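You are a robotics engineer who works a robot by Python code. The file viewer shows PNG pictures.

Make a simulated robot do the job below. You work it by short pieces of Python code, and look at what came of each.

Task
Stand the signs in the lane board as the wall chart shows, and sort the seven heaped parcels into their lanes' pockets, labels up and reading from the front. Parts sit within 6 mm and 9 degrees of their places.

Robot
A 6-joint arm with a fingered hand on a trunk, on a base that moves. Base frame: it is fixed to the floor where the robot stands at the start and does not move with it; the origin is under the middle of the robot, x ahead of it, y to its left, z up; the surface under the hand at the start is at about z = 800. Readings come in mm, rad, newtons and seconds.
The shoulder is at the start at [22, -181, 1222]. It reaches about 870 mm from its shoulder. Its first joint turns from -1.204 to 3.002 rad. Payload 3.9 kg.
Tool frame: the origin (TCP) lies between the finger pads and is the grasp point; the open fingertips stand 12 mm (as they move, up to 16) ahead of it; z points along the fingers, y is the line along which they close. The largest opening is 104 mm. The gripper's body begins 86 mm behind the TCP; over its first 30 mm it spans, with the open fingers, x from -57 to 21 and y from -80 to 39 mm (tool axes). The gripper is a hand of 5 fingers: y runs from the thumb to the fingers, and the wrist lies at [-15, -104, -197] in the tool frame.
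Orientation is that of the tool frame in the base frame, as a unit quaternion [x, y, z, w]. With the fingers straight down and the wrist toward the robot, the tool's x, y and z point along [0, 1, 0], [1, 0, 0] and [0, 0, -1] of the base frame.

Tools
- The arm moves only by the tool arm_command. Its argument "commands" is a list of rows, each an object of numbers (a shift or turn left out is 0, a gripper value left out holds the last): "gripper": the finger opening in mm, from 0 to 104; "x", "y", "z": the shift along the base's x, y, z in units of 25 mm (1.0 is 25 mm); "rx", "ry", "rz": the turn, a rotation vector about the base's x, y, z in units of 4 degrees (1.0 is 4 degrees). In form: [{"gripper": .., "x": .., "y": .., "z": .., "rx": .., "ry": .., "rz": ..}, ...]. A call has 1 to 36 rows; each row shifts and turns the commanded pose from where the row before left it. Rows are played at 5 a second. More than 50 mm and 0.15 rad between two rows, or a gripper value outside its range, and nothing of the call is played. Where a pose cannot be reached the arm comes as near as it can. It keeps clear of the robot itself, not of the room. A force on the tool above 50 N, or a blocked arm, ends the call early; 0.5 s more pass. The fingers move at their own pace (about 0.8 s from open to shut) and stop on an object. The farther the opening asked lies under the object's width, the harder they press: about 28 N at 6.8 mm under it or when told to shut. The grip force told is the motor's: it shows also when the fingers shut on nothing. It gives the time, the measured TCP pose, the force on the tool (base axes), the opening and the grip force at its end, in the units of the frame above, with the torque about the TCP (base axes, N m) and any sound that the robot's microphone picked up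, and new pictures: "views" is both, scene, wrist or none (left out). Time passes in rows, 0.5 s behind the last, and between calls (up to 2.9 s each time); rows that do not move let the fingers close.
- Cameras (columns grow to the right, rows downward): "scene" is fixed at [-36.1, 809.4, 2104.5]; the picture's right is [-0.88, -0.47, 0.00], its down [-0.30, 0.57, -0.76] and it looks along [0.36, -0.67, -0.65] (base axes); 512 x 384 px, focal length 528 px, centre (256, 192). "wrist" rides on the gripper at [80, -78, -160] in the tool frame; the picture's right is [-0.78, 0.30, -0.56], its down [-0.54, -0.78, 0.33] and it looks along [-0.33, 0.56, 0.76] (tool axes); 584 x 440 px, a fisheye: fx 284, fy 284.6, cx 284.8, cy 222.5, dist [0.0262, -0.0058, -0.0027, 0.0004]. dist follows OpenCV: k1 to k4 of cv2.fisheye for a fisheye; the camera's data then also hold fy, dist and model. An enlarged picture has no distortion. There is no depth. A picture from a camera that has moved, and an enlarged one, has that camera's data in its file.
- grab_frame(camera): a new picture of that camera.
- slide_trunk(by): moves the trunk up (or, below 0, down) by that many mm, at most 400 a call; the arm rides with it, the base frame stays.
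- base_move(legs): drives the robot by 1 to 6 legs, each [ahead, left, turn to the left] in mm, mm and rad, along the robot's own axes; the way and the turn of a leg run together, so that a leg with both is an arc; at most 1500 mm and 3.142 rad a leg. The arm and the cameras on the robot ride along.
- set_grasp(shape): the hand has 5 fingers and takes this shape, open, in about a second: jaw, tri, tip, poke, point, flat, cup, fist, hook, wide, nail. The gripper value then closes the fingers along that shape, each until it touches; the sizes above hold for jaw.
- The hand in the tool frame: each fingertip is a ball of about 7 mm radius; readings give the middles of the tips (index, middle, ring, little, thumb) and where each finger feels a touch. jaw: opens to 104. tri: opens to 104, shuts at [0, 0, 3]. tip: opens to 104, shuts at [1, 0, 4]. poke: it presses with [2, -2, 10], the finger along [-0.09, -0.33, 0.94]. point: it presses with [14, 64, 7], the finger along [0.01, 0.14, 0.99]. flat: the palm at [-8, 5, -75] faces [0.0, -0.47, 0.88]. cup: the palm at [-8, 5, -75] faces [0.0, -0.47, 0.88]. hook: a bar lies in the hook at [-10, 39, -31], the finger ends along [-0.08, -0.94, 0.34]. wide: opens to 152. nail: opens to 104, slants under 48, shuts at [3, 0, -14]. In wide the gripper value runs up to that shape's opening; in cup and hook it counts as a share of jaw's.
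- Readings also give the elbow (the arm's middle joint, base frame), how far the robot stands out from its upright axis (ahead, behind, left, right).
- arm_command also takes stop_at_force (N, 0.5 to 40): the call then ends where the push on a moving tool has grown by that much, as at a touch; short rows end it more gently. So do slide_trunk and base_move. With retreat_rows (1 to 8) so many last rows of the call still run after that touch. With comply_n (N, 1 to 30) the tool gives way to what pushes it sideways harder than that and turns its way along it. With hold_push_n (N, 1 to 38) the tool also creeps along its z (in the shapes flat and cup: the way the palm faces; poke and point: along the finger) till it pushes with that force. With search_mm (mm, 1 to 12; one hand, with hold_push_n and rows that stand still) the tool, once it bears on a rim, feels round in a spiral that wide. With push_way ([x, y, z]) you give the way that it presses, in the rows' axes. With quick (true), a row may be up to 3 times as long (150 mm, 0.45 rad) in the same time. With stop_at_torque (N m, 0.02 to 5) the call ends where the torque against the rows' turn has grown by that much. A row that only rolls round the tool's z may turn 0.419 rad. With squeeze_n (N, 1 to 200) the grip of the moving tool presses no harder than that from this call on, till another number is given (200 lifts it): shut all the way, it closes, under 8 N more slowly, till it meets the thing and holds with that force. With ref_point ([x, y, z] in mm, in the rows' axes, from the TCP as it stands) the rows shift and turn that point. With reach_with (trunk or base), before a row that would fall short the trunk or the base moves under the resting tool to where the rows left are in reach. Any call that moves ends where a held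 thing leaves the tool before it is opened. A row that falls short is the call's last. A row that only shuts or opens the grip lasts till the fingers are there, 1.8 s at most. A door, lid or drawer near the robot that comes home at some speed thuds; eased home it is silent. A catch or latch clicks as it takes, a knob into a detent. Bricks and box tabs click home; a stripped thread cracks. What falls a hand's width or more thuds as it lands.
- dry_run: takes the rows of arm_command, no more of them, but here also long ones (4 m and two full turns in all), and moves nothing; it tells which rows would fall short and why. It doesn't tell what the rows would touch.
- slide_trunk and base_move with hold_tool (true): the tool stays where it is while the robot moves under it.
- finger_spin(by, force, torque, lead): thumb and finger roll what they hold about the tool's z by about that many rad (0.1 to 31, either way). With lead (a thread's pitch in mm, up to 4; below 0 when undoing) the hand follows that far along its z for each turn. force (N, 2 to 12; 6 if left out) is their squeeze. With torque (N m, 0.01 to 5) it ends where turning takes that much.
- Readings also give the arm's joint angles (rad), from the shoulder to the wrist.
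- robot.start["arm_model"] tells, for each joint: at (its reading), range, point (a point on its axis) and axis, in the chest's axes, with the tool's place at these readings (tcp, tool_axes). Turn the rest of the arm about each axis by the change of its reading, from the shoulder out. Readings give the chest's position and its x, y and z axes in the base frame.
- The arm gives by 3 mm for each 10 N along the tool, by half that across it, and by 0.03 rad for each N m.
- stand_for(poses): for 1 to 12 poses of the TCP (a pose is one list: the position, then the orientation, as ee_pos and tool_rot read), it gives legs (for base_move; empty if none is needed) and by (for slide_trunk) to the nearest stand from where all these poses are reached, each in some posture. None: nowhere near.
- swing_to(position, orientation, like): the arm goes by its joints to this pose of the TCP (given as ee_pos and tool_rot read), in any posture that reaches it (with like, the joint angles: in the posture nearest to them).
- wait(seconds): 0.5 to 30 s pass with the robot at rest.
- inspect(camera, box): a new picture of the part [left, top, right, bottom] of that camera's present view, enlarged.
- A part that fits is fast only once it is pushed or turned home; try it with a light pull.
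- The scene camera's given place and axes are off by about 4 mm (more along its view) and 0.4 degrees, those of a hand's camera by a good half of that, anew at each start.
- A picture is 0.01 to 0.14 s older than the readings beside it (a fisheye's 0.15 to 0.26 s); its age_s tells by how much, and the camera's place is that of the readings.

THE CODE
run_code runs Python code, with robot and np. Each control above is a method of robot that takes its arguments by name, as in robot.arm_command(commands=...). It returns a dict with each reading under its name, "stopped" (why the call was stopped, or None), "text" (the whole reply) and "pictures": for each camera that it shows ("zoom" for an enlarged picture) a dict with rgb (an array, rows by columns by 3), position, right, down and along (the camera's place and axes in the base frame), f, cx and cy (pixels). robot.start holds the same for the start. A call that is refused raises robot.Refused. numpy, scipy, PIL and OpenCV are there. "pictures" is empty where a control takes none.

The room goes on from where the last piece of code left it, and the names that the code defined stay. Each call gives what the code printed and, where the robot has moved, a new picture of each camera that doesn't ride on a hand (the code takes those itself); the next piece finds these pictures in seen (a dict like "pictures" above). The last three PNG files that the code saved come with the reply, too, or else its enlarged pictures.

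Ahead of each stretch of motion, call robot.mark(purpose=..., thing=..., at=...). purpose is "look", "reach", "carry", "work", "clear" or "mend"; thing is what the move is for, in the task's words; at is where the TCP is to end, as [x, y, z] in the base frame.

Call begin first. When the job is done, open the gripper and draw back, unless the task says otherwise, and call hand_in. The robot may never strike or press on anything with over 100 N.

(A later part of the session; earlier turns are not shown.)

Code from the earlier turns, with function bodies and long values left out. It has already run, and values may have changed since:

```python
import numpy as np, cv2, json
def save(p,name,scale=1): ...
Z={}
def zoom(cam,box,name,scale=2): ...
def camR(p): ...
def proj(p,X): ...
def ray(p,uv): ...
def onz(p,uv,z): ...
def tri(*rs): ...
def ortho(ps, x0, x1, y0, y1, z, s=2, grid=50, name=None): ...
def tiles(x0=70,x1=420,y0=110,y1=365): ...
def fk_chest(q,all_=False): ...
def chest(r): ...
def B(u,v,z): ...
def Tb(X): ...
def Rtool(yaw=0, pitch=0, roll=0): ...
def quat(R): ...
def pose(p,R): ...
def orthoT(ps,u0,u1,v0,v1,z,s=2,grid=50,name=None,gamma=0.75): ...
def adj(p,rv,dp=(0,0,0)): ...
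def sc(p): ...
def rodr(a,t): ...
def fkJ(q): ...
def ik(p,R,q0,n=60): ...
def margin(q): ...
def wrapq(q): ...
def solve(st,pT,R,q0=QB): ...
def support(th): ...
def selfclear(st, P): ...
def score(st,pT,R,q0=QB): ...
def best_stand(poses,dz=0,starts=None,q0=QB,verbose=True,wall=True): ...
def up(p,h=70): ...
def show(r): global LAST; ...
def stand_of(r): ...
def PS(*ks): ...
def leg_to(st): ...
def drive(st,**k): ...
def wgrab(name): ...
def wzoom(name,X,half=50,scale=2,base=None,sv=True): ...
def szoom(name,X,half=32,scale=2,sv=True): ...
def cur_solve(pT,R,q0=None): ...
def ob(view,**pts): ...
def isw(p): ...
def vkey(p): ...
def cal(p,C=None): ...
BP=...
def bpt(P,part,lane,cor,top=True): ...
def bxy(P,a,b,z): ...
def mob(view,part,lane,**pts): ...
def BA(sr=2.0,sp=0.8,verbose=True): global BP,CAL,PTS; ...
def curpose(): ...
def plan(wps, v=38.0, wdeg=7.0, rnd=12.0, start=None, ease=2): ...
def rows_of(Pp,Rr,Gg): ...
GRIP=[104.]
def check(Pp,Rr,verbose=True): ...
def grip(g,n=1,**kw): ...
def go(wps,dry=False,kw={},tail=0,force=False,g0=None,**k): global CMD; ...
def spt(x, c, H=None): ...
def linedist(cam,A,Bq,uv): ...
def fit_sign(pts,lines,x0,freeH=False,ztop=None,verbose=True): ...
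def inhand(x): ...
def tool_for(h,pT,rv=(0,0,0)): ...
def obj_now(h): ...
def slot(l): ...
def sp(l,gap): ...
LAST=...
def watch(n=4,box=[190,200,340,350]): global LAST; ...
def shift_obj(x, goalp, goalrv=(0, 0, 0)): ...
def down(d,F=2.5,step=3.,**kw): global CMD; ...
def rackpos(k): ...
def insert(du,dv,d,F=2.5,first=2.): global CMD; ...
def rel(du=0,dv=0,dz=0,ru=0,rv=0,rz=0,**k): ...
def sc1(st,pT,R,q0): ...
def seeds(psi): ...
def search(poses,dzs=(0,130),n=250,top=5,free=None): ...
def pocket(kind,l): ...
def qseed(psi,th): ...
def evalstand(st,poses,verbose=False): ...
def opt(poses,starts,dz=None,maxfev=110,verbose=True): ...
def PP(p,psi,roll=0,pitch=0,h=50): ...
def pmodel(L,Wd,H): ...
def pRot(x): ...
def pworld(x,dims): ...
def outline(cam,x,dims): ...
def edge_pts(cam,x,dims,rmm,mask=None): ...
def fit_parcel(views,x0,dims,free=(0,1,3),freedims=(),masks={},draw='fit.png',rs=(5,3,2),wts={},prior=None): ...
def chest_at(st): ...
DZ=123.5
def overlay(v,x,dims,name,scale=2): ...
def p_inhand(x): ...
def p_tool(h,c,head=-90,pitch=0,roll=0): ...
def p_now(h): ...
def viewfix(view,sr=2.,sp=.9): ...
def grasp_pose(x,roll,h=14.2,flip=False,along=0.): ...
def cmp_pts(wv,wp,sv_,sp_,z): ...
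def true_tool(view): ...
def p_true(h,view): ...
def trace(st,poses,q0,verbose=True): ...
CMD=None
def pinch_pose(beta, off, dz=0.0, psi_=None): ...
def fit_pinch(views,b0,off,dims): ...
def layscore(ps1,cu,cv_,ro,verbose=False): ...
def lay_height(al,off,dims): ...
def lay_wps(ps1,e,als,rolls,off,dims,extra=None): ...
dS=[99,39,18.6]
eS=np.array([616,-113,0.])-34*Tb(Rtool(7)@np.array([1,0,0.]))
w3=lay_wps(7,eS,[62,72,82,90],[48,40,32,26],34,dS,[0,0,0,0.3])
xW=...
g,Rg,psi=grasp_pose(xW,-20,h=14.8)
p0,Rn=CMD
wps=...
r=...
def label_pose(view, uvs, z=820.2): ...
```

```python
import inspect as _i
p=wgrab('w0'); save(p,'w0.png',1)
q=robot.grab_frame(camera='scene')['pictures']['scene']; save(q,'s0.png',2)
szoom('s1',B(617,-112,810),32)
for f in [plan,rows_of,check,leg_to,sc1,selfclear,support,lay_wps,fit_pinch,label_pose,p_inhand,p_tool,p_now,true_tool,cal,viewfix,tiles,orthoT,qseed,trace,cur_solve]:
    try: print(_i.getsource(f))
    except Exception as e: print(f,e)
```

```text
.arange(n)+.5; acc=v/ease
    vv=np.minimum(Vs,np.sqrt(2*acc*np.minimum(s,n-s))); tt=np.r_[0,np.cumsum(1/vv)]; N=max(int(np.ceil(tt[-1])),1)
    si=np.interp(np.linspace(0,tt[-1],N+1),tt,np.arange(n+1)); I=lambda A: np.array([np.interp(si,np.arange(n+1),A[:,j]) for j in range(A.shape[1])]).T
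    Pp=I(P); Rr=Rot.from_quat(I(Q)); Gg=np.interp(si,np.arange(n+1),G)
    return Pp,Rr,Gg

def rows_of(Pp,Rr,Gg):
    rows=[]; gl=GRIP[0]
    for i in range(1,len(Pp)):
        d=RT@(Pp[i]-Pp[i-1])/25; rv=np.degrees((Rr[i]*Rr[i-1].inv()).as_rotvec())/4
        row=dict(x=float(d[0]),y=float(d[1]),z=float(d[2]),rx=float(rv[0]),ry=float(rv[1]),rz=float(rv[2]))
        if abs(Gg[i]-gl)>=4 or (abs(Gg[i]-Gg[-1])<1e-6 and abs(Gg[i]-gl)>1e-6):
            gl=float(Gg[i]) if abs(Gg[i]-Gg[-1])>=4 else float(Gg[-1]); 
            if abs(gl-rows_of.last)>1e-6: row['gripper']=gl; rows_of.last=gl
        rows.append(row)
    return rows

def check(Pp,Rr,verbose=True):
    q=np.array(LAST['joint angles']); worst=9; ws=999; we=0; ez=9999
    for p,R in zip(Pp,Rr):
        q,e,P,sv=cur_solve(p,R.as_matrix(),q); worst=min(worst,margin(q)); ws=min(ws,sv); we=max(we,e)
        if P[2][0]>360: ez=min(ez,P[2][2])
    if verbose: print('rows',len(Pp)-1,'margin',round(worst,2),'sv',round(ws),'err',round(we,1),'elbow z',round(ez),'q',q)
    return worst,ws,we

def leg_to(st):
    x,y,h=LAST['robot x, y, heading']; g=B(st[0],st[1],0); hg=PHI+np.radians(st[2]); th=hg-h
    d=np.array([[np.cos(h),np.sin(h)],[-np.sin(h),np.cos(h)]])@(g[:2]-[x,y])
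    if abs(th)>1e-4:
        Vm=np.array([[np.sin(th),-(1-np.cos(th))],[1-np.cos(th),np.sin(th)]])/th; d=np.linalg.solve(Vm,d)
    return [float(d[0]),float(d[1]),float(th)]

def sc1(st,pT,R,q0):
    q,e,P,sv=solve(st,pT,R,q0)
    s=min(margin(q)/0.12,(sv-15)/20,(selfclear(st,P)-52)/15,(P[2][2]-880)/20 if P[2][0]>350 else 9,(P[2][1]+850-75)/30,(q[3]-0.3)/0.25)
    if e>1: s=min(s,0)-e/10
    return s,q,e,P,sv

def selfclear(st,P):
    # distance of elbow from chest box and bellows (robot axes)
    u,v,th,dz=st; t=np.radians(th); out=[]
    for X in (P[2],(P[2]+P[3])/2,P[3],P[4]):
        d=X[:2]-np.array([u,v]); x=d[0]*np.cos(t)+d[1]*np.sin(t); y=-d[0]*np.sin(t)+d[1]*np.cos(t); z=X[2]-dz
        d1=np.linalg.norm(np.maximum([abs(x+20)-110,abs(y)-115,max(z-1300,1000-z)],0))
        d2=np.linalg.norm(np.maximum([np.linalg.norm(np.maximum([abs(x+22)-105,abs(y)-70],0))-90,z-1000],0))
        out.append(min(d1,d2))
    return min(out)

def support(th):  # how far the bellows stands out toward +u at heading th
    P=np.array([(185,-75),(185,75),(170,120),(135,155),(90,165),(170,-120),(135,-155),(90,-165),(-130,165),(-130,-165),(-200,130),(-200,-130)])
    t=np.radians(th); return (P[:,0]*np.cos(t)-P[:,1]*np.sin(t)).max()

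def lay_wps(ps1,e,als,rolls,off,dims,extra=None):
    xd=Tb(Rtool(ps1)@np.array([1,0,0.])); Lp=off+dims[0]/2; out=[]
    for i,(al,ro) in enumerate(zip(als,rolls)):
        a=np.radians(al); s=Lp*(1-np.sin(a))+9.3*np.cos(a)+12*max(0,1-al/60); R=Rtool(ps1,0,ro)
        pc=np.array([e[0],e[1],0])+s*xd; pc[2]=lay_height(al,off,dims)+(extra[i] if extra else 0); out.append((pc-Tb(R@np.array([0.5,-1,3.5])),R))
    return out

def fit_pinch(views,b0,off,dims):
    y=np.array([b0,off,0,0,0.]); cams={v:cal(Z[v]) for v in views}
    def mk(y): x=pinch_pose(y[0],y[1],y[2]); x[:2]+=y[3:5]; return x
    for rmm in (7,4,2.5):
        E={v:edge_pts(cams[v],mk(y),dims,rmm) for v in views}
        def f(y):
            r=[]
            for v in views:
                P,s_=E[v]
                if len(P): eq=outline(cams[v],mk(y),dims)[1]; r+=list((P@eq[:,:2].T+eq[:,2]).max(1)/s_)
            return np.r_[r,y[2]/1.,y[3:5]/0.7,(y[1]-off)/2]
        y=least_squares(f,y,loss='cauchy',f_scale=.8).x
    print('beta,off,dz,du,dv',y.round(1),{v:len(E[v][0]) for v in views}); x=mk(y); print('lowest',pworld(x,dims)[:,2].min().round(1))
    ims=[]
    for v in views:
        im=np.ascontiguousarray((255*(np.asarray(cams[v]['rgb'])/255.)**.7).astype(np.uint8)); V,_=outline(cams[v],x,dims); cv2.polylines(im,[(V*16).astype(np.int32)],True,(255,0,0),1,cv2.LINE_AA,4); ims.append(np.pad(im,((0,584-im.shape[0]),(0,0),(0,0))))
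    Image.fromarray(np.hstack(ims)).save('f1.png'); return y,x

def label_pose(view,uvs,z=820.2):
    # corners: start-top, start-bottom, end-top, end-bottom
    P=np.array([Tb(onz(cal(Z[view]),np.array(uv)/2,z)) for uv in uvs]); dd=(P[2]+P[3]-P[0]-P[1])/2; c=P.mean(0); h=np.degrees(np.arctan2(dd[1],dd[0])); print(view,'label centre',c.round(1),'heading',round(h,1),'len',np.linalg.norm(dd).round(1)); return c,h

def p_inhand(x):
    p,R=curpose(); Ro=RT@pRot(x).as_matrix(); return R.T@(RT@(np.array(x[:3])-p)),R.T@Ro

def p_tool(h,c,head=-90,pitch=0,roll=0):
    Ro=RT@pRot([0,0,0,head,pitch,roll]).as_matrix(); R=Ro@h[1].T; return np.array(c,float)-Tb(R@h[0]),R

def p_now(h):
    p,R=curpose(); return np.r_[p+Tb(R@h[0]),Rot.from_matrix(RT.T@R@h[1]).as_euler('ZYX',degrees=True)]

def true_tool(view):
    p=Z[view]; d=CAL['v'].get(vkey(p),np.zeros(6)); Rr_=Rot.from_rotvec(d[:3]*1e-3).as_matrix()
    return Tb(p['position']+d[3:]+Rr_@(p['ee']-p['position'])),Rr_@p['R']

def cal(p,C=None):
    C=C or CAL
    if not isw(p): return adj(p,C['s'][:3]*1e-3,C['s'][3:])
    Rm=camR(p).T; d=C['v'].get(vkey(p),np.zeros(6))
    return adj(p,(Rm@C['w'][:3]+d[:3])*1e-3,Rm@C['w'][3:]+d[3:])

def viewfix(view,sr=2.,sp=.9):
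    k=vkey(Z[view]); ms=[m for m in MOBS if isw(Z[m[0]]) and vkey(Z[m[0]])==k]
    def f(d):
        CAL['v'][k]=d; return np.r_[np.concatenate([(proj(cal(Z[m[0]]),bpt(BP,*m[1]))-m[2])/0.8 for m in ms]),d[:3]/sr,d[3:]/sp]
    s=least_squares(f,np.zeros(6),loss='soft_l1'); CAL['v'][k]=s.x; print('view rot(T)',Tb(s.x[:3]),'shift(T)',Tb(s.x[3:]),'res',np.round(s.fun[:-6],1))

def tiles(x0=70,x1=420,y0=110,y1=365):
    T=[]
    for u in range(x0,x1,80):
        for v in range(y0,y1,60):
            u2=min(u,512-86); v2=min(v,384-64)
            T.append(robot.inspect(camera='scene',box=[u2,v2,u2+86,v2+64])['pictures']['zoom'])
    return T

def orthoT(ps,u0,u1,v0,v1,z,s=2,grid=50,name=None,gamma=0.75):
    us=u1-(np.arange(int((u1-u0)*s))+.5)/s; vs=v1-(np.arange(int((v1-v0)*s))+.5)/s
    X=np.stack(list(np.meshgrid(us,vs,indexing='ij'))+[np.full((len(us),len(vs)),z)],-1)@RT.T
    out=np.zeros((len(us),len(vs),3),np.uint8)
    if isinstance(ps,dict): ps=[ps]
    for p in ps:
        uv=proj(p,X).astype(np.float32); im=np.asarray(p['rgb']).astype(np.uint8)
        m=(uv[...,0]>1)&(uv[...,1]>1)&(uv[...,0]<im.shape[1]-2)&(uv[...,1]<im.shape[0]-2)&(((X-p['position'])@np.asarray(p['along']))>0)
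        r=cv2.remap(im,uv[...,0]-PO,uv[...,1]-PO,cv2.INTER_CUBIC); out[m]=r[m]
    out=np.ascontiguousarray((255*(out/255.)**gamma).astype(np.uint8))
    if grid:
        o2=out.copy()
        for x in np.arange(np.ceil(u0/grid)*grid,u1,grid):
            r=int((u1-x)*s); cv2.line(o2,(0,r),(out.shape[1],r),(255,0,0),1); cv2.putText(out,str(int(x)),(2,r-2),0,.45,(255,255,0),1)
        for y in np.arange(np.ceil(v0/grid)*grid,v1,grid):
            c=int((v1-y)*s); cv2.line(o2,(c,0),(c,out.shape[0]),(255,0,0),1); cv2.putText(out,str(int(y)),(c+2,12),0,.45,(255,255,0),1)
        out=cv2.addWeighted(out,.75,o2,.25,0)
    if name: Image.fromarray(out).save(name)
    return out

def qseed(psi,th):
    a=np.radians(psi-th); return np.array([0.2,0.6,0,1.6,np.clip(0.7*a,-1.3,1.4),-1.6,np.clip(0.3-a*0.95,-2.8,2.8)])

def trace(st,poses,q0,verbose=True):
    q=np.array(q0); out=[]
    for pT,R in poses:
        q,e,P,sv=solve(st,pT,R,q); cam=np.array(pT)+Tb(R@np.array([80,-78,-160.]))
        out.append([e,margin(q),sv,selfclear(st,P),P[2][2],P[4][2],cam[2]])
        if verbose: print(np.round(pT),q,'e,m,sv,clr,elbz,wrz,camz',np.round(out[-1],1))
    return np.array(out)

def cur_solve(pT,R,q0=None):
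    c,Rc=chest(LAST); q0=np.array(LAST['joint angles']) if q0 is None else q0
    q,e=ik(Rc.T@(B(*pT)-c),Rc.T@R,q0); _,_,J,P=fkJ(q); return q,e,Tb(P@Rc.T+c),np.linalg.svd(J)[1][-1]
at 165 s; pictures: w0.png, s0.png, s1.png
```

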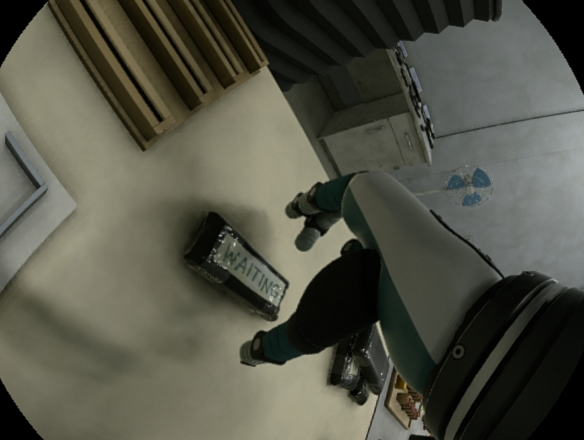

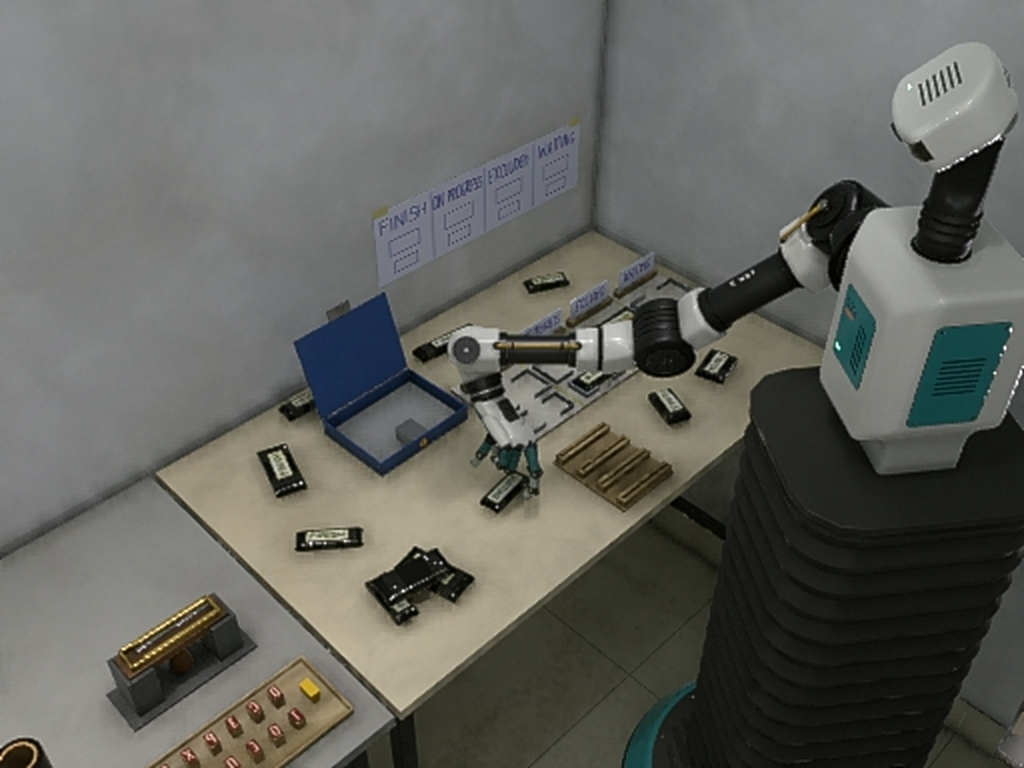

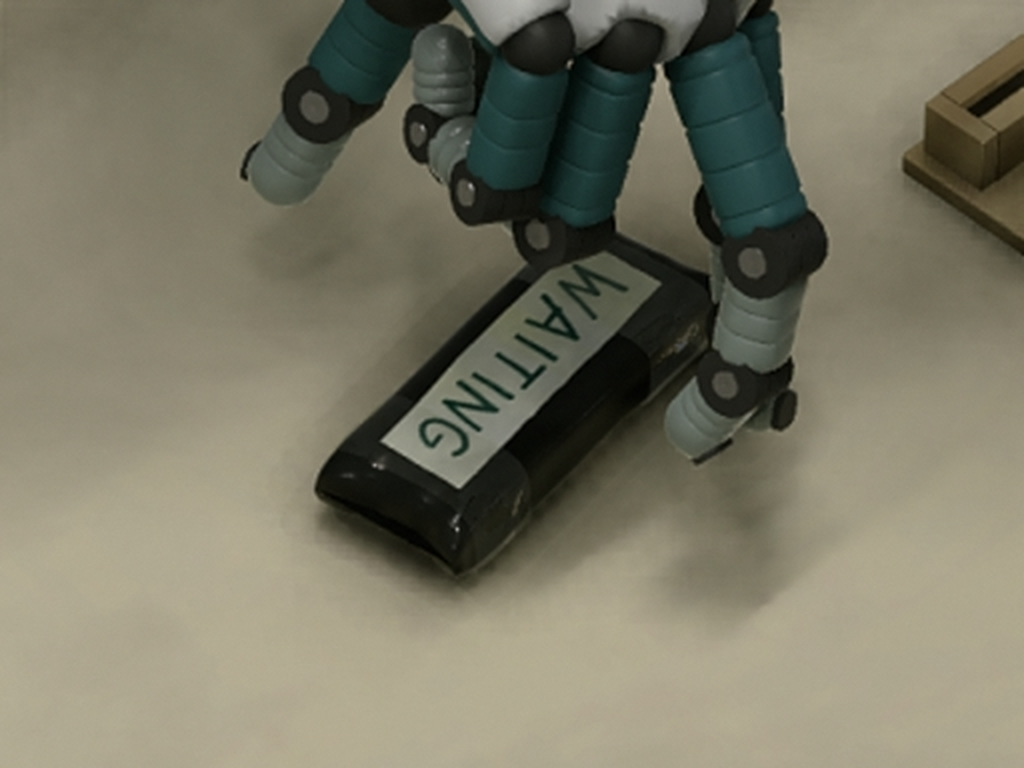

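```python
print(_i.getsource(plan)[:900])
robot.mark(purpose='reach',thing='WAITING small parcel',at=list(map(float,B(617,-114,816.1))))
r=go([(np.array([617,-114,816.1]),Rg,56,60)],g0=56,kw=dict(stop_at_force=3))
p=wgrab('w0'); wzoom('w1',B(617,-114,815),80,base=p)
szoom('s1',B(617,-112,810),32)
```

```text
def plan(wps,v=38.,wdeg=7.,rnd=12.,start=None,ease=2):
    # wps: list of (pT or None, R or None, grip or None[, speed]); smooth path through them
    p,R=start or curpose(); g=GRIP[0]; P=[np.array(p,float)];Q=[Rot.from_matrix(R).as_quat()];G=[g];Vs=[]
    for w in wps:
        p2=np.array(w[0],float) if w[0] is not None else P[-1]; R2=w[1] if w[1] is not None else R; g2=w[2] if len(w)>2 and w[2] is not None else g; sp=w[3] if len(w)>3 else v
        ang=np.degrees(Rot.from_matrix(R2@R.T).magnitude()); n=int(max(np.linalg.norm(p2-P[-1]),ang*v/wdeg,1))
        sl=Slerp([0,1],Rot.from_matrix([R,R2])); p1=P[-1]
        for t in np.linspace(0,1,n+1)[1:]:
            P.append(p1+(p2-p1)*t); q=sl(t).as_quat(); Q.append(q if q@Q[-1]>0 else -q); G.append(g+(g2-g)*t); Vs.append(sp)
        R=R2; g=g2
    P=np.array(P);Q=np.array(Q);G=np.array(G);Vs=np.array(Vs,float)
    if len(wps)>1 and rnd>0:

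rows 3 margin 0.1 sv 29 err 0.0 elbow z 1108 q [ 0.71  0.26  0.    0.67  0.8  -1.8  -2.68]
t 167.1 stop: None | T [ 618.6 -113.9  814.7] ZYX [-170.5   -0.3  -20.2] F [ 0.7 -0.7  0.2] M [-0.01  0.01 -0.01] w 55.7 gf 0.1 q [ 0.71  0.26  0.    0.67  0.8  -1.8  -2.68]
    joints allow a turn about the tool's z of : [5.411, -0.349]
at 167 s; pictures: scene, w1.png, s1.png
```

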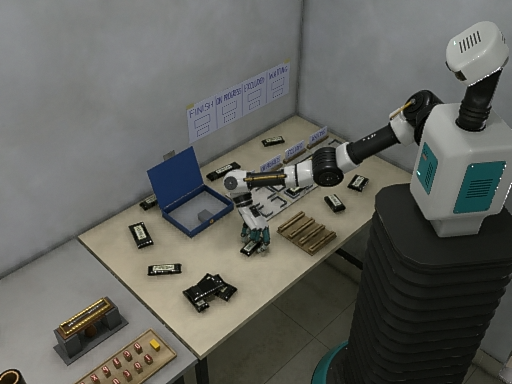

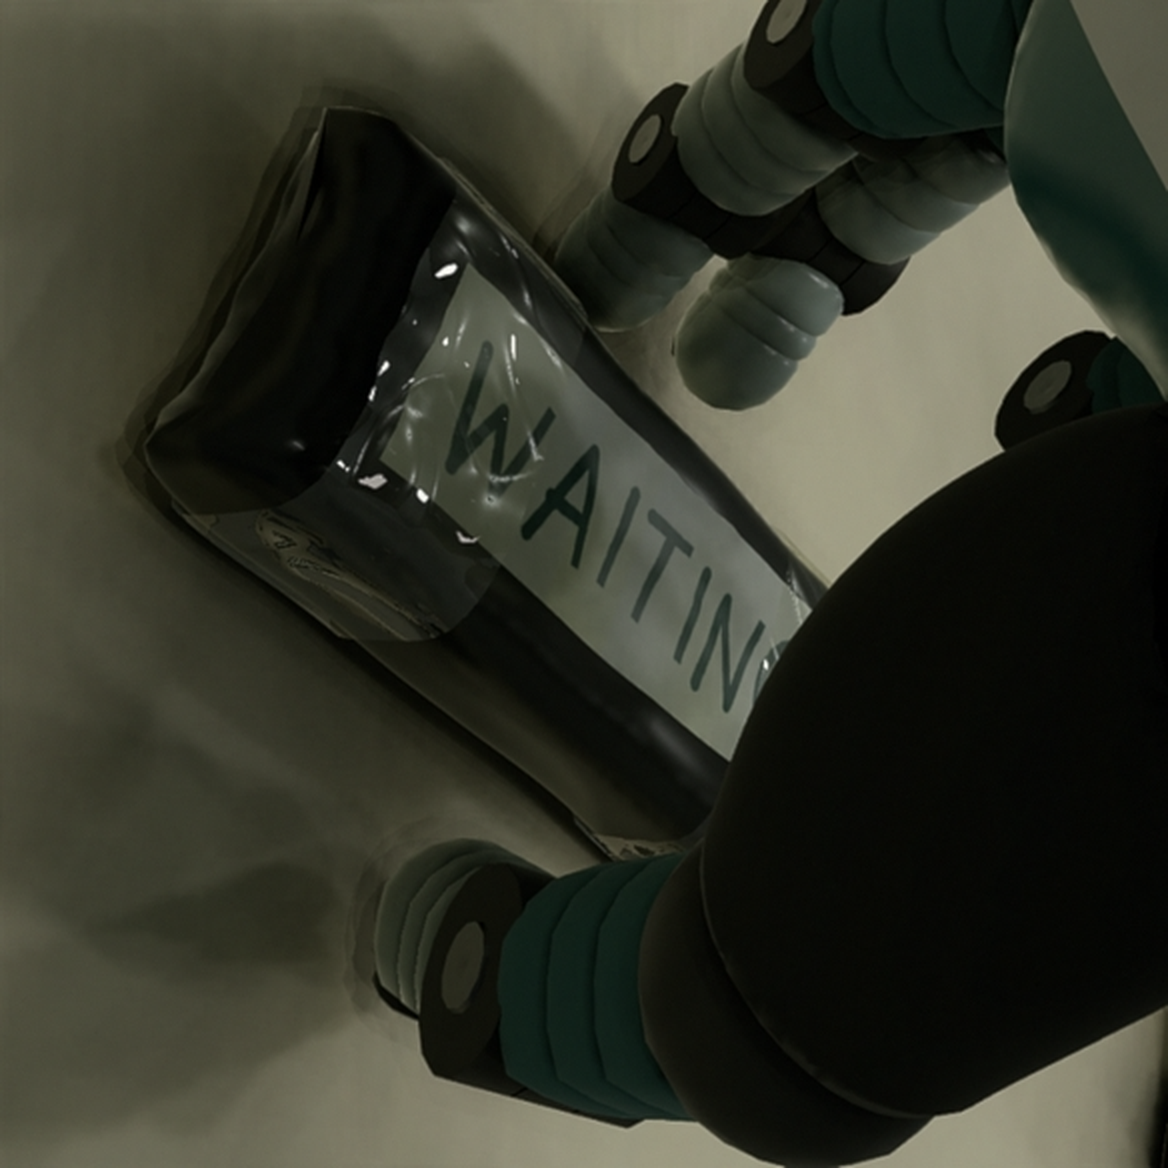

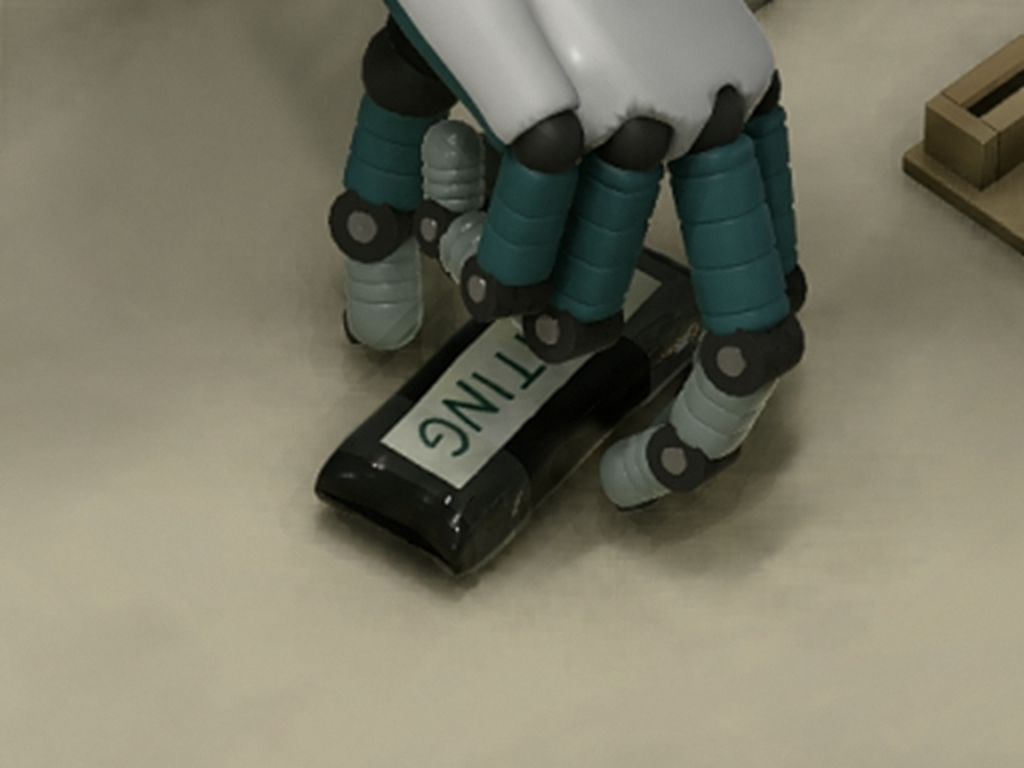

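```python
r=grip(20,2,squeeze_n=9)
p=wgrab('w0'); wzoom('w1',B(617,-114,815),80,base=p)
szoom('s1',B(617,-112,810),32)
P4=np.array([707.3,-730,826.]); 
x,s=opt(PP(P4,0,-20),[(181,-393,10),(150,-380,20)],dz=DZ)
evalstand((*x,DZ),PP(P4,0,-20),True)
evalstand((181,-393,10,DZ),PP(P4,0,-20),True)
```

```text
t 168.6 stop: None | T [ 618.9 -113.8  815.2] ZYX [-170.5   -0.3  -20.2] F [-0.3 -0.7  0.2] M [-0.    0.01 -0.01] w 31.2 gf 8.7 q [ 0.71  0.26  0.    0.67  0.8  -1.8  -2.68]
    mean force : [-0.11, 0.11, 0.83]
    touch : [[9.1, 18.2, 4.4], [-7.2, 17.8, 3.7], None, None, [0.1, -19.5, 3.8]]
    joints allow a turn about the tool's z of : [5.411, -0.349]
[[9.5, 22.5, 3.9], [-7.3, 22.5, 4.1], [-25.3, -6.9, -62.4], [-36.1, -8.7, -67.4], [0.3, -25.1, 3.4]]
[ 183. -395.   10.] [3.6 3.6 3.6 7. ]
    [ 707. -730.  826.] 0 s 3.6 [ 0.07  0.29  0.    1.44 -0.17 -0.93  0.18] e 0 sv 87 clr 114 elb [ 294. -654. 1034.]
    [ 707. -730.  876.] 0 s 3.6 [ 0.07  0.33  0.    1.6  -0.11 -1.09  0.16] e 0 sv 95 clr 127 elb [ 294. -668. 1037.]
    [ 707. -730.  826.] 0 s 3.6 [ 0.08  0.29  0.    1.43 -0.16 -0.93  0.18] e 0 sv 86 clr 116 elb [ 294. -653. 1035.]
    [ 707. -730.  876.] 0 s 3.6 [ 0.07  0.33  0.    1.6  -0.1  -1.09  0.16] e 0 sv 95 clr 129 elb [ 294. -667. 1038.]
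at 169 s; pictures: scene, w1.png, s1.png
```

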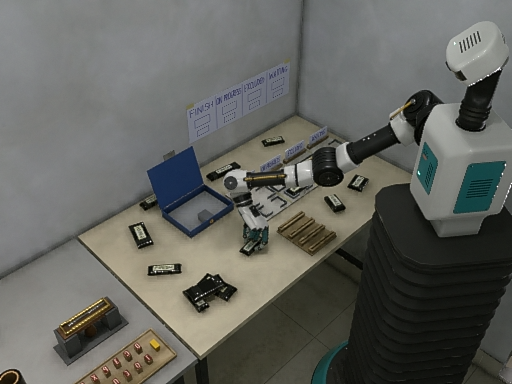

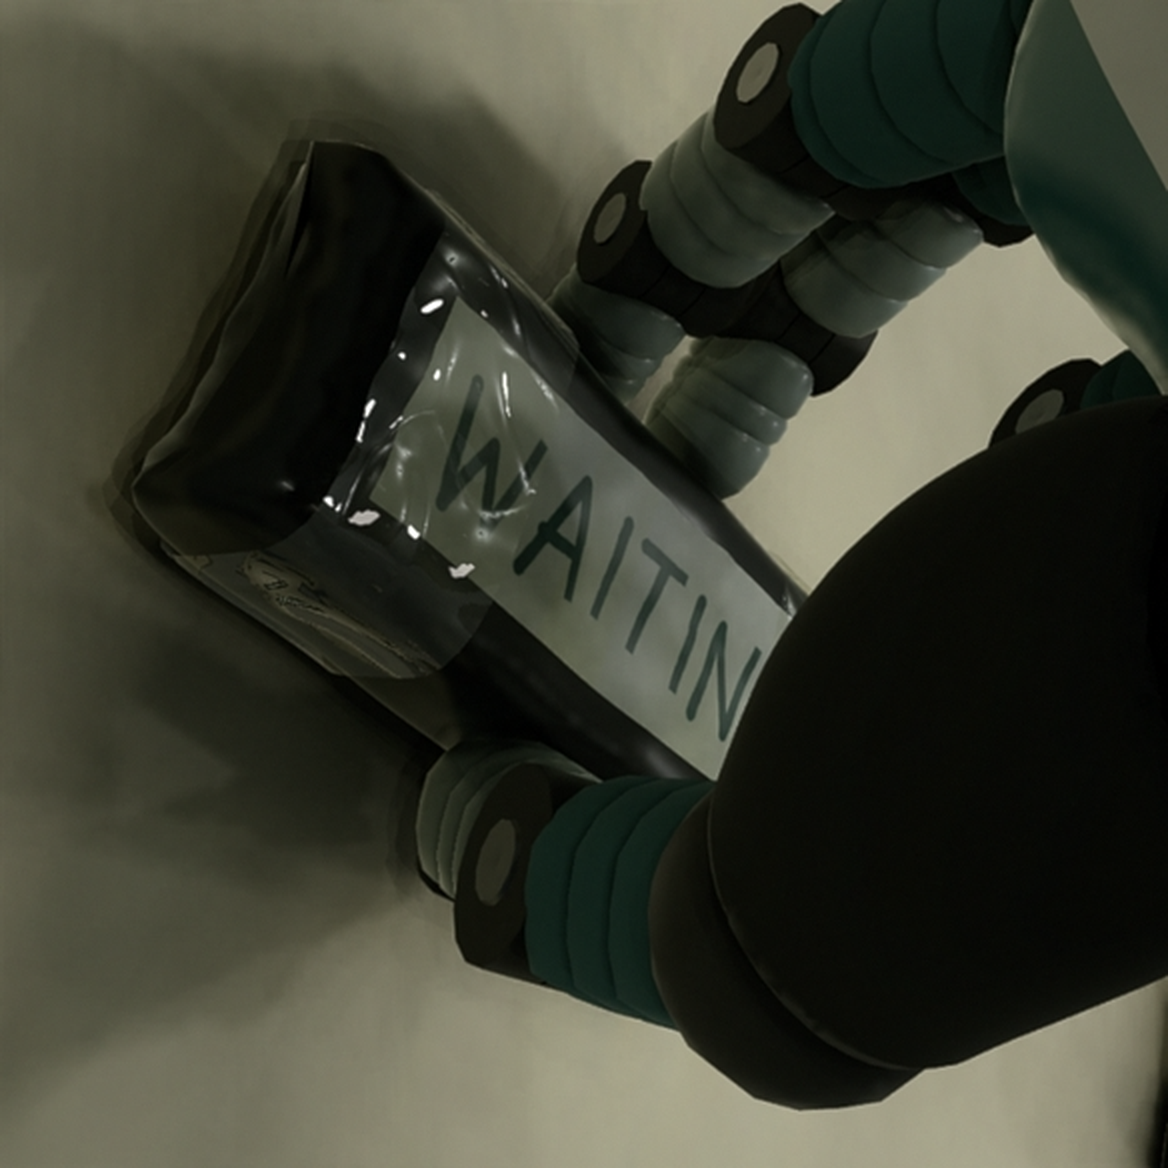

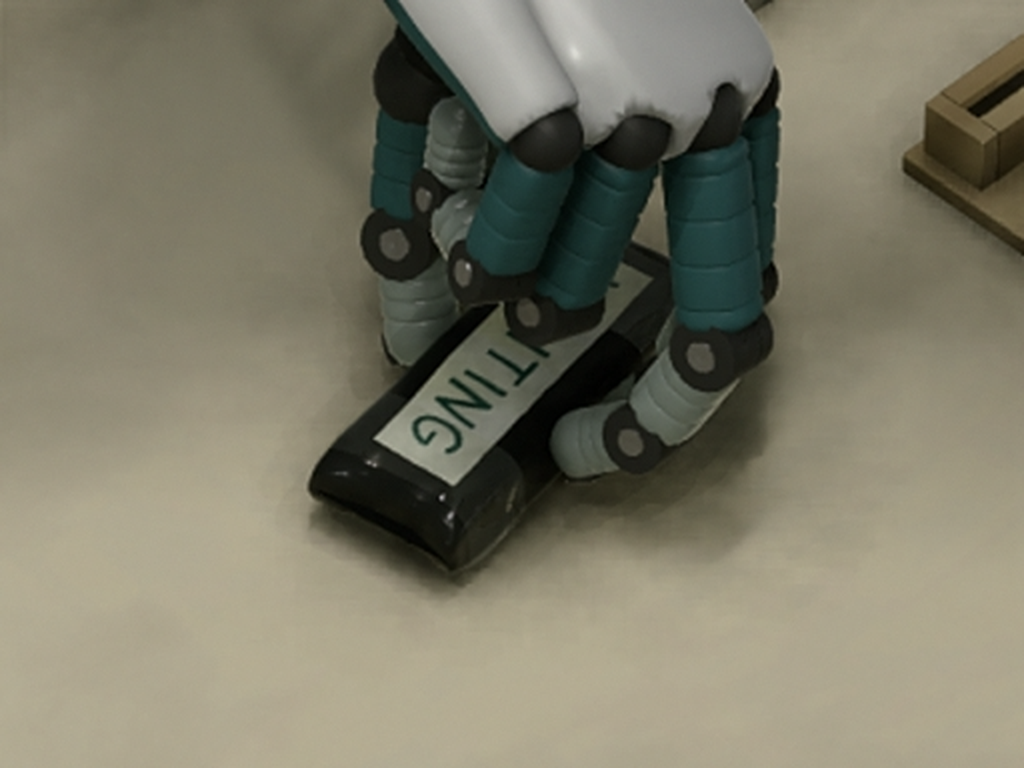

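```python
st0=stand_of(LAST); print(st0)
S4=(178,-393,10)
def after_drive(p,psi,st0,st1):
    d=np.array(p[:2])-st0[:2]; a=np.radians(st1[2]-st0[2]); d=np.array([[np.cos(a),-np.sin(a)],[np.sin(a),np.cos(a)]])@d
    return np.r_[np.array(st1[:2])+d,p[2]],psi+st1[2]-st0[2]
def interp(wps,n=4):
    out=[]
    for a,b in zip(wps[:-1],wps[1:]):
        for t in np.linspace(0,1,n,endpoint=False):
            out.append((np.array(a[0],float)*(1-t)+np.array(b[0],float)*t,Rtool(a[1]*(1-t)+b[1]*t,0,a[2]*(1-t)+b[2]*t)))
    out.append((np.array(wps[-1][0],float),Rtool(wps[-1][1],0,wps[-1][2]))); return out
w1=[((617,-114,816),189,-20),((617,-114,840),189,-20),((625,-135,866),170,-20)]
q0=np.array(LAST['joint angles'])
o=trace((*st0[:3],DZ),interp(w1,2),q0)
q1=solve((*st0[:3],DZ),np.array(w1[-1][0],float),Rtool(170,0,-20),q0)[0]
p1,ps1_=after_drive(w1[-1][0],170,np.array(st0),S4); print(p1,ps1_)
w2=[(p1,ps1_,-20),((700,-680,866),50,-20),((707,-730,860),0,-20),((707,-730,826),0,-20)]
o=trace((*S4,DZ),interp(w2,4),q1)
```

```text
(np.float64(121.91318005507573), np.float64(-329.8361813519837), np.float64(52.75149595957179), 122.90000000000009)
[ 617. -114.  816.] [ 0.68  0.25  0.    0.7   0.81 -1.81 -2.67] e,m,sv,clr,elbz,wrz,camz [   0.1    0.2   31.3  157.2 1119.2 1006.6  939. ]
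[ 617. -114.  828.] [ 0.65  0.26  0.    0.8   0.83 -1.85 -2.62] e,m,sv,clr,elbz,wrz,camz [   0.     0.2   39.3  154.3 1112.4 1018.5  951. ]
[ 617. -114.  840.] [ 0.63  0.27  0.    0.88  0.85 -1.89 -2.57] e,m,sv,clr,elbz,wrz,camz [   0.     0.1   45.7  152.9 1107.8 1030.5  963. ]
[ 621. -124.  853.] [ 0.5   0.33  0.    1.12  1.   -1.86 -2.34] e,m,sv,clr,elbz,wrz,camz [   0.     0.1   63.3  153.4 1089.2 1043.5  976. ]
[ 625. -135.  866.] [ 0.4   0.4   0.    1.3   1.11 -1.79 -2.13] e,m,sv,clr,elbz,wrz,camz [   0.1    0.2   75.6  161.6 1079.5 1056.6  989. ]
[ 679.68 -591.44  866.  ] 127.2485040404282
[ 680. -591.  866.] [ 0.4   0.4   0.    1.3   1.11 -1.79 -2.13] e,m,sv,clr,elbz,wrz,camz [   0.     0.2   75.6  161.6 1079.5 1056.5  989. ]
[ 685. -614.  866.] [ 0.26  0.49  0.    1.45  1.18 -1.54 -1.84] e,m,sv,clr,elbz,wrz,camz [   0.     0.5   84.4  178.9 1074.5 1056.5  989. ]
[ 690. -636.  866.] [ 0.14  0.55  0.    1.57  1.14 -1.29 -1.53] e,m,sv,clr,elbz,wrz,camz [   0.     0.7   88.8  193.1 1072.7 1056.5  989. ]
[ 695. -658.  866.] [ 0.04  0.56  0.    1.66  0.97 -1.09 -1.18] e,m,sv,clr,elbz,wrz,camz [   0.     0.9   81.6  195.4 1068.7 1056.5  989. ]
[ 700. -680.  866.] [-0.    0.51  0.    1.7   0.69 -0.97 -0.8 ] e,m,sv,clr,elbz,wrz,camz [   0.     0.8   82.2  182.9 1059.6 1056.4  989. ]
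[ 702. -692.  864.] [-0.01  0.46  0.    1.69  0.47 -0.95 -0.54] e,m,sv,clr,elbz,wrz,camz [   0.1    0.8   86.3  167.9 1051.5 1055.   987.5]
[ 704. -705.  863.] [ 0.    0.41  0.    1.66  0.25 -0.95 -0.3 ] e,m,sv,clr,elbz,wrz,camz [   0.1    0.8   90.4  151.8 1044.4 1053.5  986. ]
[ 705. -718.  862.] [ 0.03  0.36  0.    1.61  0.05 -0.98 -0.06] e,m,sv,clr,elbz,wrz,camz [   0.     0.8   92.4  136.9 1039.4 1051.9  984.5]
[ 707. -730.  860.] [ 0.08  0.32  0.    1.54 -0.12 -1.03  0.16] e,m,sv,clr,elbz,wrz,camz [   0.     0.7   93.4  124.5 1037.3 1050.4  983. ]
[ 707. -730.  852.] [ 0.08  0.31  0.    1.51 -0.13 -1.01  0.16] e,m,sv,clr,elbz,wrz,camz [   0.1    0.7   91.9  122.2 1036.5 1041.9  974.5]
[ 707. -730.  843.] [ 0.08  0.3   0.    1.48 -0.14 -0.98  0.17] e,m,sv,clr,elbz,wrz,camz [   0.2    0.7   90.2  119.9 1035.9 1033.4  966. ]
[ 707. -730.  834.] [ 0.08  0.3   0.    1.45 -0.15 -0.95  0.17] e,m,sv,clr,elbz,wrz,camz [   0.2    0.7   88.3  117.8 1035.4 1024.9  957.5]
[ 707. -730.  826.] [ 0.09  0.29  0.    1.42 -0.16 -0.92  0.18] e,m,sv,clr,elbz,wrz,camz [   0.2    0.7   86.3  115.6 1034.9 1016.4  949. ]
at 169 s; pictures: none, as the robot has not moved
```

```python
robot.mark(purpose='carry',thing='WAITING small parcel',at=list(map(float,B(707,-730,825))))
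r=go([((617,-114,840),Rg,None,25),((625,-135,866),Rtool(170,0,-20))])
if r and not r['stopped'] and r['width']>25:
    r=drive(S4); CMD=None
    print(LAST['text'][:400])
    p=wgrab('w0'); save(p,'w0.png',1)
```

```text
rows 6 margin 0.12 sv 29 err 0.0 elbow z 1080 q [ 0.41  0.41  0.    1.29  1.11 -1.79 -2.13]
t 171.1 stop: None | T [ 629.4 -132.5  865. ] ZYX [170.1  -0.1 -20.4] F [ 0.7 -0.6 -0.7] M [-0.01 -0.01  0.01] w 32.9 gf 6.7 q [ 0.42  0.41  0.    1.27  1.11 -1.78 -2.15]
    touch : [[8.6, 17.6, 4.1], [-8.5, 16.5, 4.1], None, None, [-0.1, -19.8, 3.1]]
    joints allow a turn about the tool's z of : [2.967, -0.524]
t 173.6 stop: None | T [ 683.6 -594.9  865.9] ZYX [127.4  -0.1 -20. ] F [ 0.1 -0.2  0. ] M [-0.04  0.03  0.01] w 32.6 gf 6.5 q [ 0.42  0.4   0.    1.27  1.1  -1.79 -2.14]
    touch : [[9.4, 18.3, 4.0], [-9.1, 17.1, 4.2], None, None, [0.2, -19.9, 2.7]]
stand [ 174.6 -389.4   10.2  123.4] want (178, -393, 10)
t: 173.6
ee_pos: [474.4, -772.1, 865.9]
tool_rot: [-0.171, 0.97, 0.031, 0.171]
wrist_force: [0.0, -0.2, 0.0]
moment: [-0.03, 0.04, 0.01]
width: 32.6
finger_force: 6.5
shape: tri
fingertips: [[9.5, 22.5, 3.9], [-8.7, 23.3, 3.8], [-25.3, -4.1, -66.6], [-37.1, -5.4, -70.8], [0.3, -26.4, 3.9]]
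touch: [[9.4, 18.3, 4.0], [-9.1, 17.1, 4.2], -, -, [0.2, -19.9, 2.7]]
joint angles: [0.424, 0.403, 0.0, 1.271
at 174 s; pictures: scene, w0.png
```

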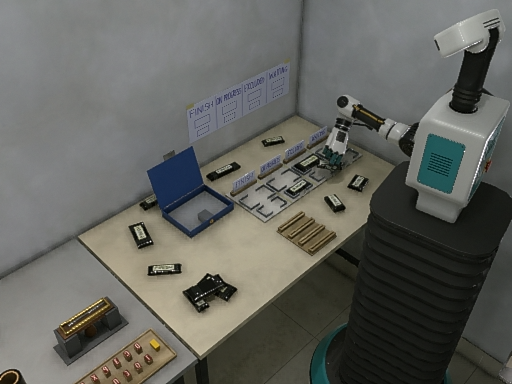

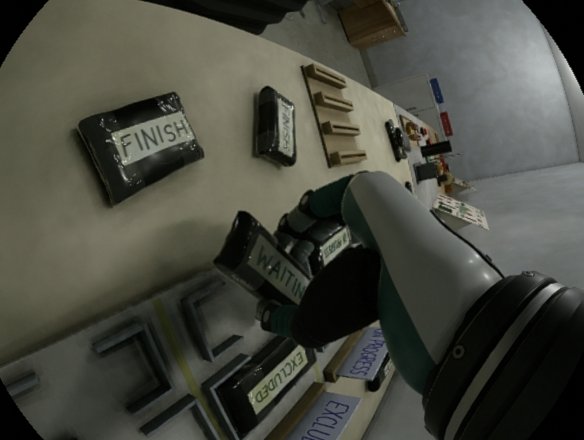

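```python
gp,Rp,_=grasp_pose([707.3,-731.7+2,810.3+9.3,-90],-20,h=14.4); print(gp)
r=go([((697,-665,866),Rtool(62,0,-20)),((gp[0],gp[1],860),Rp),(up(gp,16),Rp,None,20)],tail=1)
p=wgrab('w0'); wzoom('w1',B(707,-731,820),110,base=p)
szoom('s1',B(707,-731,820),32)
```

```text
[ 708.3  -728.75  824.7 ]
rows 21 margin 0.22 sv 73 err 0.2 elbow z 1077 q [ 0.1   0.3   0.    1.46 -0.15 -0.97  0.17]
t 178.3 stop: None | T [ 708.5 -727.7  838.9] ZYX [  0.3  -0.2 -19.6] F [-0.4 -0.3  0.1] M [-0.01 -0.03  0.04] w 31.5 gf 6.3 q [ 0.1   0.3   0.    1.47 -0.15 -0.97  0.17]
    touch : [[9.6, 16.9, 4.2], [-7.4, 16.9, 3.7], None, None, [-0.2, -20.0, 4.7]]
    joints allow a turn about the tool's z of : [2.094, -1.92]
at 178 s; pictures: scene, w1.png, s1.png
```

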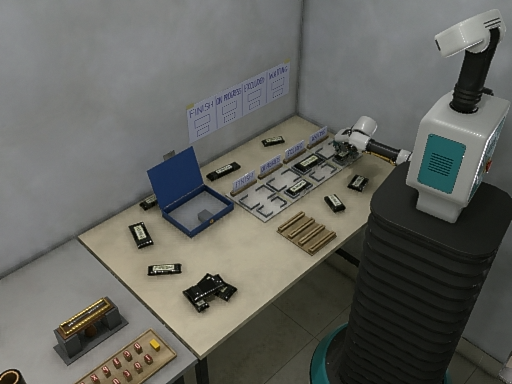

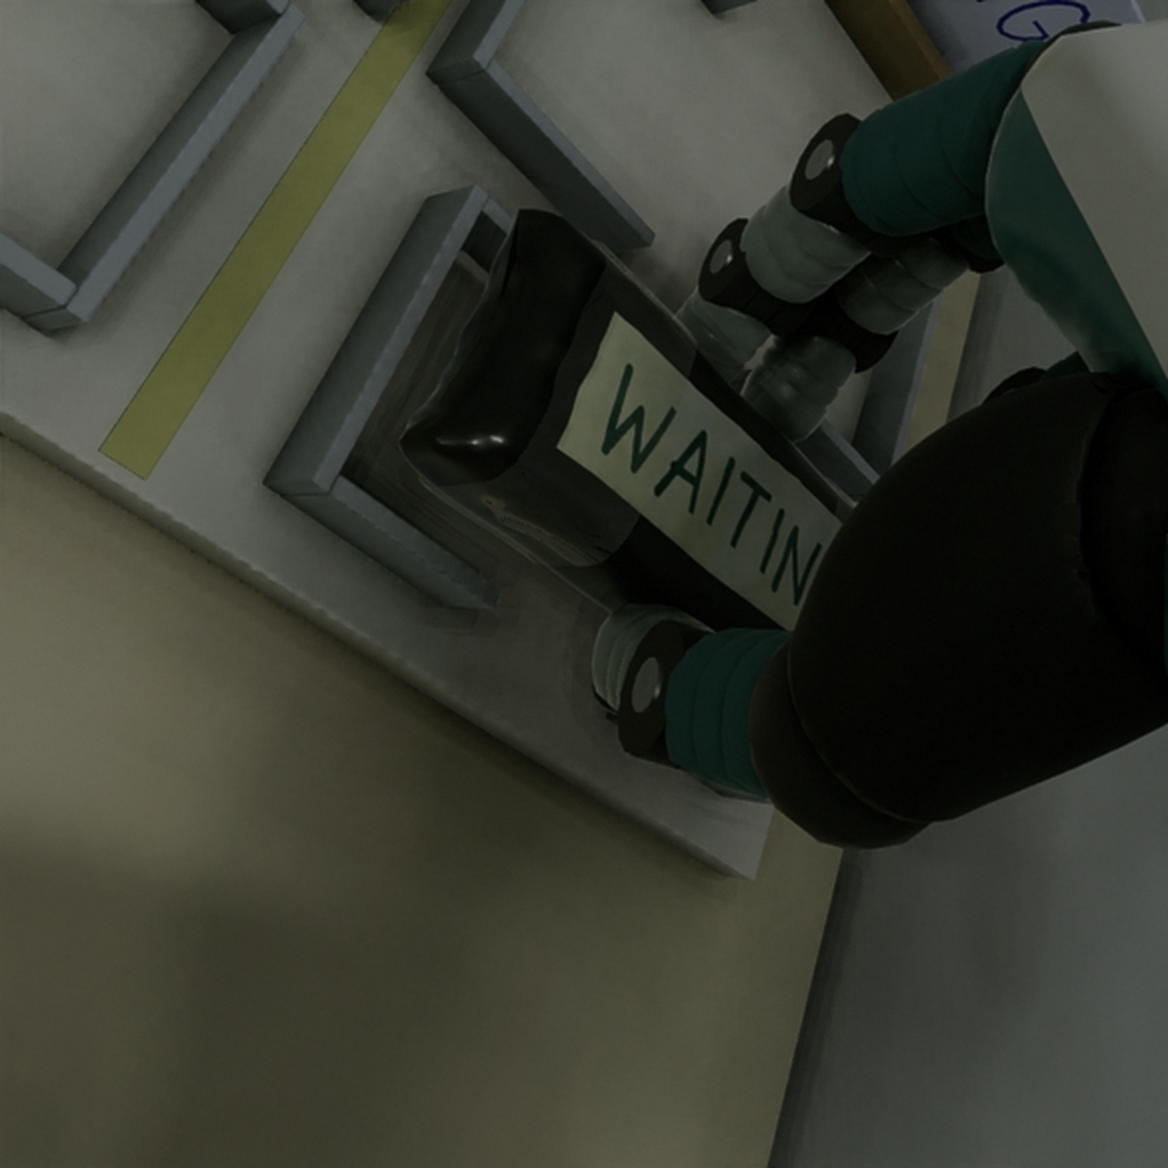

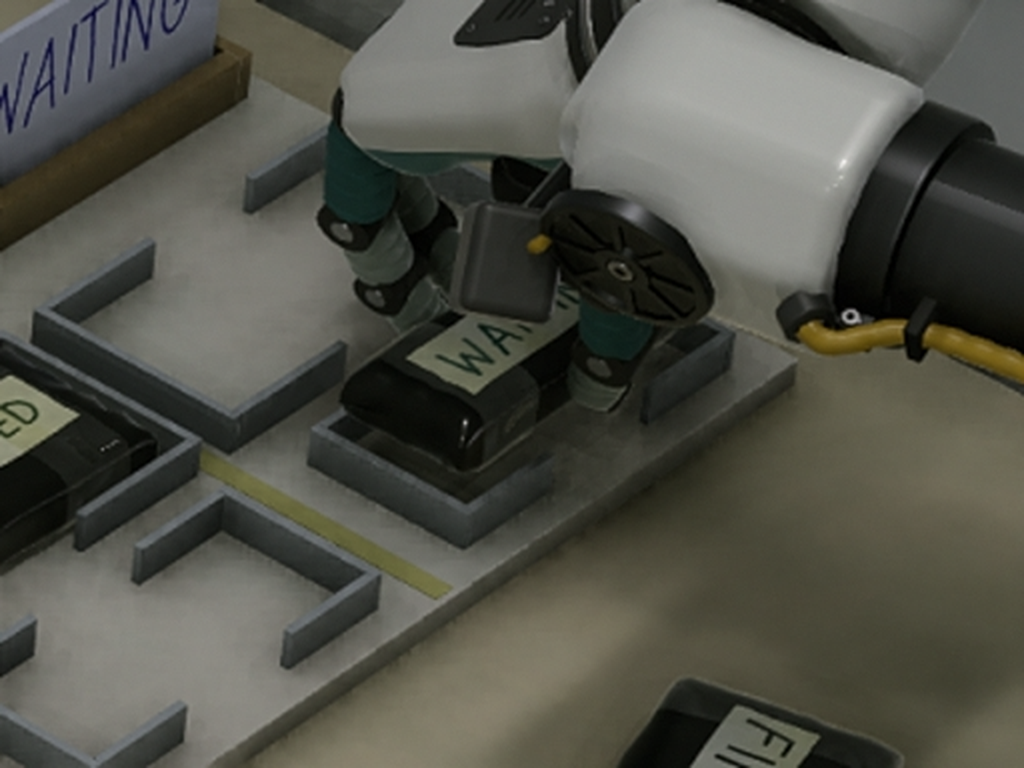

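```python
szoom('sx',B(617,-112,810),32,sv=False)
Lc=np.array([Tb(onz(cal(Z['sx']),np.array(uv)/2,820.2)) for uv in [(661,283),(604,250),(460,487),(381,442)]]); print(Lc.round(1), np.linalg.norm(Lc[0]-Lc[2]),np.linalg.norm(Lc[1]-Lc[3]),np.linalg.norm(Lc[0]-Lc[1]))
for v,pts in [('s1',[((405,358),845.2),((472,393),845.2),((462,515),820.8),((309,427),820.8),((733,334),820.8)]),('w1',[((616,312),845.2),((557,443),845.2),((328,491),820.8),((474,186),820.8)])]:
    print(v,[Tb(onz(cal(Z[v]),np.array(uv)/2,z)).round(1) for uv,z in pts])
print(BP)
```

```text
[[ 613.6 -148.4  820.2]
 [ 629.1 -146.7  820.2]
 [ 600.8  -76.6  820.2]
 [ 621.6  -73.7  820.2]] 72.99884768743009 73.41117684255572 15.637746917428192
s1 [array([ 716.2, -690.5,  845.2]), array([ 695. , -690.8,  845.2]), array([ 683.4, -676.3,  820.8]), array([ 733.8, -677.7,  820.8]), array([ 682.8, -787.4,  820.8])]
w1 [array([ 715.7, -690.3,  845.2]), array([ 694.9, -690. ,  845.2]), array([ 682. , -678.6,  820.8]), array([ 731.5, -675.8,  820.8])]
{'u0': np.float64(857.2322699602604), 'v0': np.float64(-514.3547102942666), 'yaw': np.float64(0.035382971944422255), 'zt': np.float64(810.3217431428508), 'pitch': np.float64(144.77042157522686), 'Ls': np.float64(124.00651858421553), 'Ws': np.float64(17.428201407151484), 'Hs': np.float64(14.046961845607735), 'ab': np.float64(-74.9783801353574), 'Lb': np.float64(132.12407436041704), 'Wb': np.float64(66.97077571408188), 'hw': np.float64(10.520220176007662), 'as_': np.float64(-149.8622091092279), 'Lm': np.float64(110.10571808653292), 'Wm': np.float64(50.87485282088929)}
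at 178 s; pictures: 432_zoom.png
```

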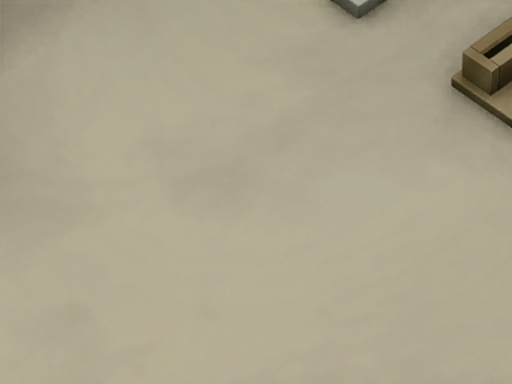

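```python
for a,b in [((405,358),(616,312)),((472,393),(557,443)),((462,515),(328,491)),((309,427),(474,186)),((342,399),(520,210)),((463,462),(400,440))]:
    X,e=tri(ray(cal(Z['s1']),np.array(a)/2),ray(cal(Z['w1']),np.array(b)/2)); print(Tb(X).round(1),np.round(e,1))
for z in (832,836,840):
    print(z,[Tb(onz(cal(Z['w1']),np.array(uv)/2,z)).round(1) for uv in [(520,210),(400,440)]],[Tb(onz(cal(Z['s1']),np.array(uv)/2,z)).round(1) for uv in [(342,399),(463,462)]])
print([Tb(onz(cal(Z['w1']),np.array(uv)/2,845.2)).round(1) for uv in [(616,312),(840,520),(557,443),(790,628)]])
```

```text
[ 715.8 -690.2  845.4] [0.2 0.2]
[ 693.7 -688.5  847.1] [0.1 0.1]
[ 683.5 -678.7  819.4] [1.3 1.3]
[ 730.9 -674.7  823.1] [0.9 0.9]
[ 722.5 -674.6  837.1] [0.1 0.1]
[ 685.  -674.5  837.7] [0.8 0.8]
832 [array([ 726.1, -677.7,  832. ]), array([ 688.3, -677.6,  832. ])] [array([ 726.7, -680.4,  832. ]), array([ 688.6, -681.3,  832. ])]
836 [array([ 723.1, -675.2,  836. ]), array([ 686.5, -675.1,  836. ])] [array([ 723.5, -675.9,  836. ]), array([ 685.6, -676.8,  836. ])]
840 [array([ 720.2, -672.8,  840. ]), array([ 684.7, -672.7,  840. ])] [array([ 720.4, -671.4,  840. ]), array([ 682.5, -672.3,  840. ])]
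[array([ 715.7, -690.3,  845.2]), array([ 717.9, -750.5,  845.2]), array([ 694.9, -690. ,  845.2]), array([ 696.8, -745.8,  845.2])]
at 178 s; pictures: none, as the robot has not moved
```

```python
rows=[rel(du=1.8,dv=-6.2,dz=-1,rz=-1.8),rel(dz=-4),rel(dz=-5),rel(dz=-4),rel(dz=-2.5),rel(dz=-1.5)]
r=show(robot.arm_command(commands=rows,stop_at_force=2.5)); CMD=None
p=wgrab('w0'); wzoom('w1',B(707,-731,820),110,base=p)
szoom('s1',B(707,-731,820),32)
```

```text
t 180.2 stop: stopped in row 6: the force on the tool changed by as much as was asked; the commanded pose now lies on the row's line, as far along as the tool got | T [ 710.1 -733.6  824.9] ZYX [ -1.5   0.1 -20. ] F [ 0.   0.  -0.4] M [ 0.03 -0.01 -0.02] w 32.0 gf 7.6 q [ 0.11  0.29  0.    1.4  -0.18 -0.94  0.21]
    touch : [[6.9, 17.5, 4.0], [-8.8, 17.0, 5.2], None, None, [0.5, -19.7, 4.1]]
    joints allow a turn about the tool's z of : [1.92, -1.745]
    stopped in row 6 : the force on the tool changed by as much as was asked; the commanded pose now lies on the row's line, as far along as the tool got
at 180 s; pictures: scene, w1.png, s1.png
```

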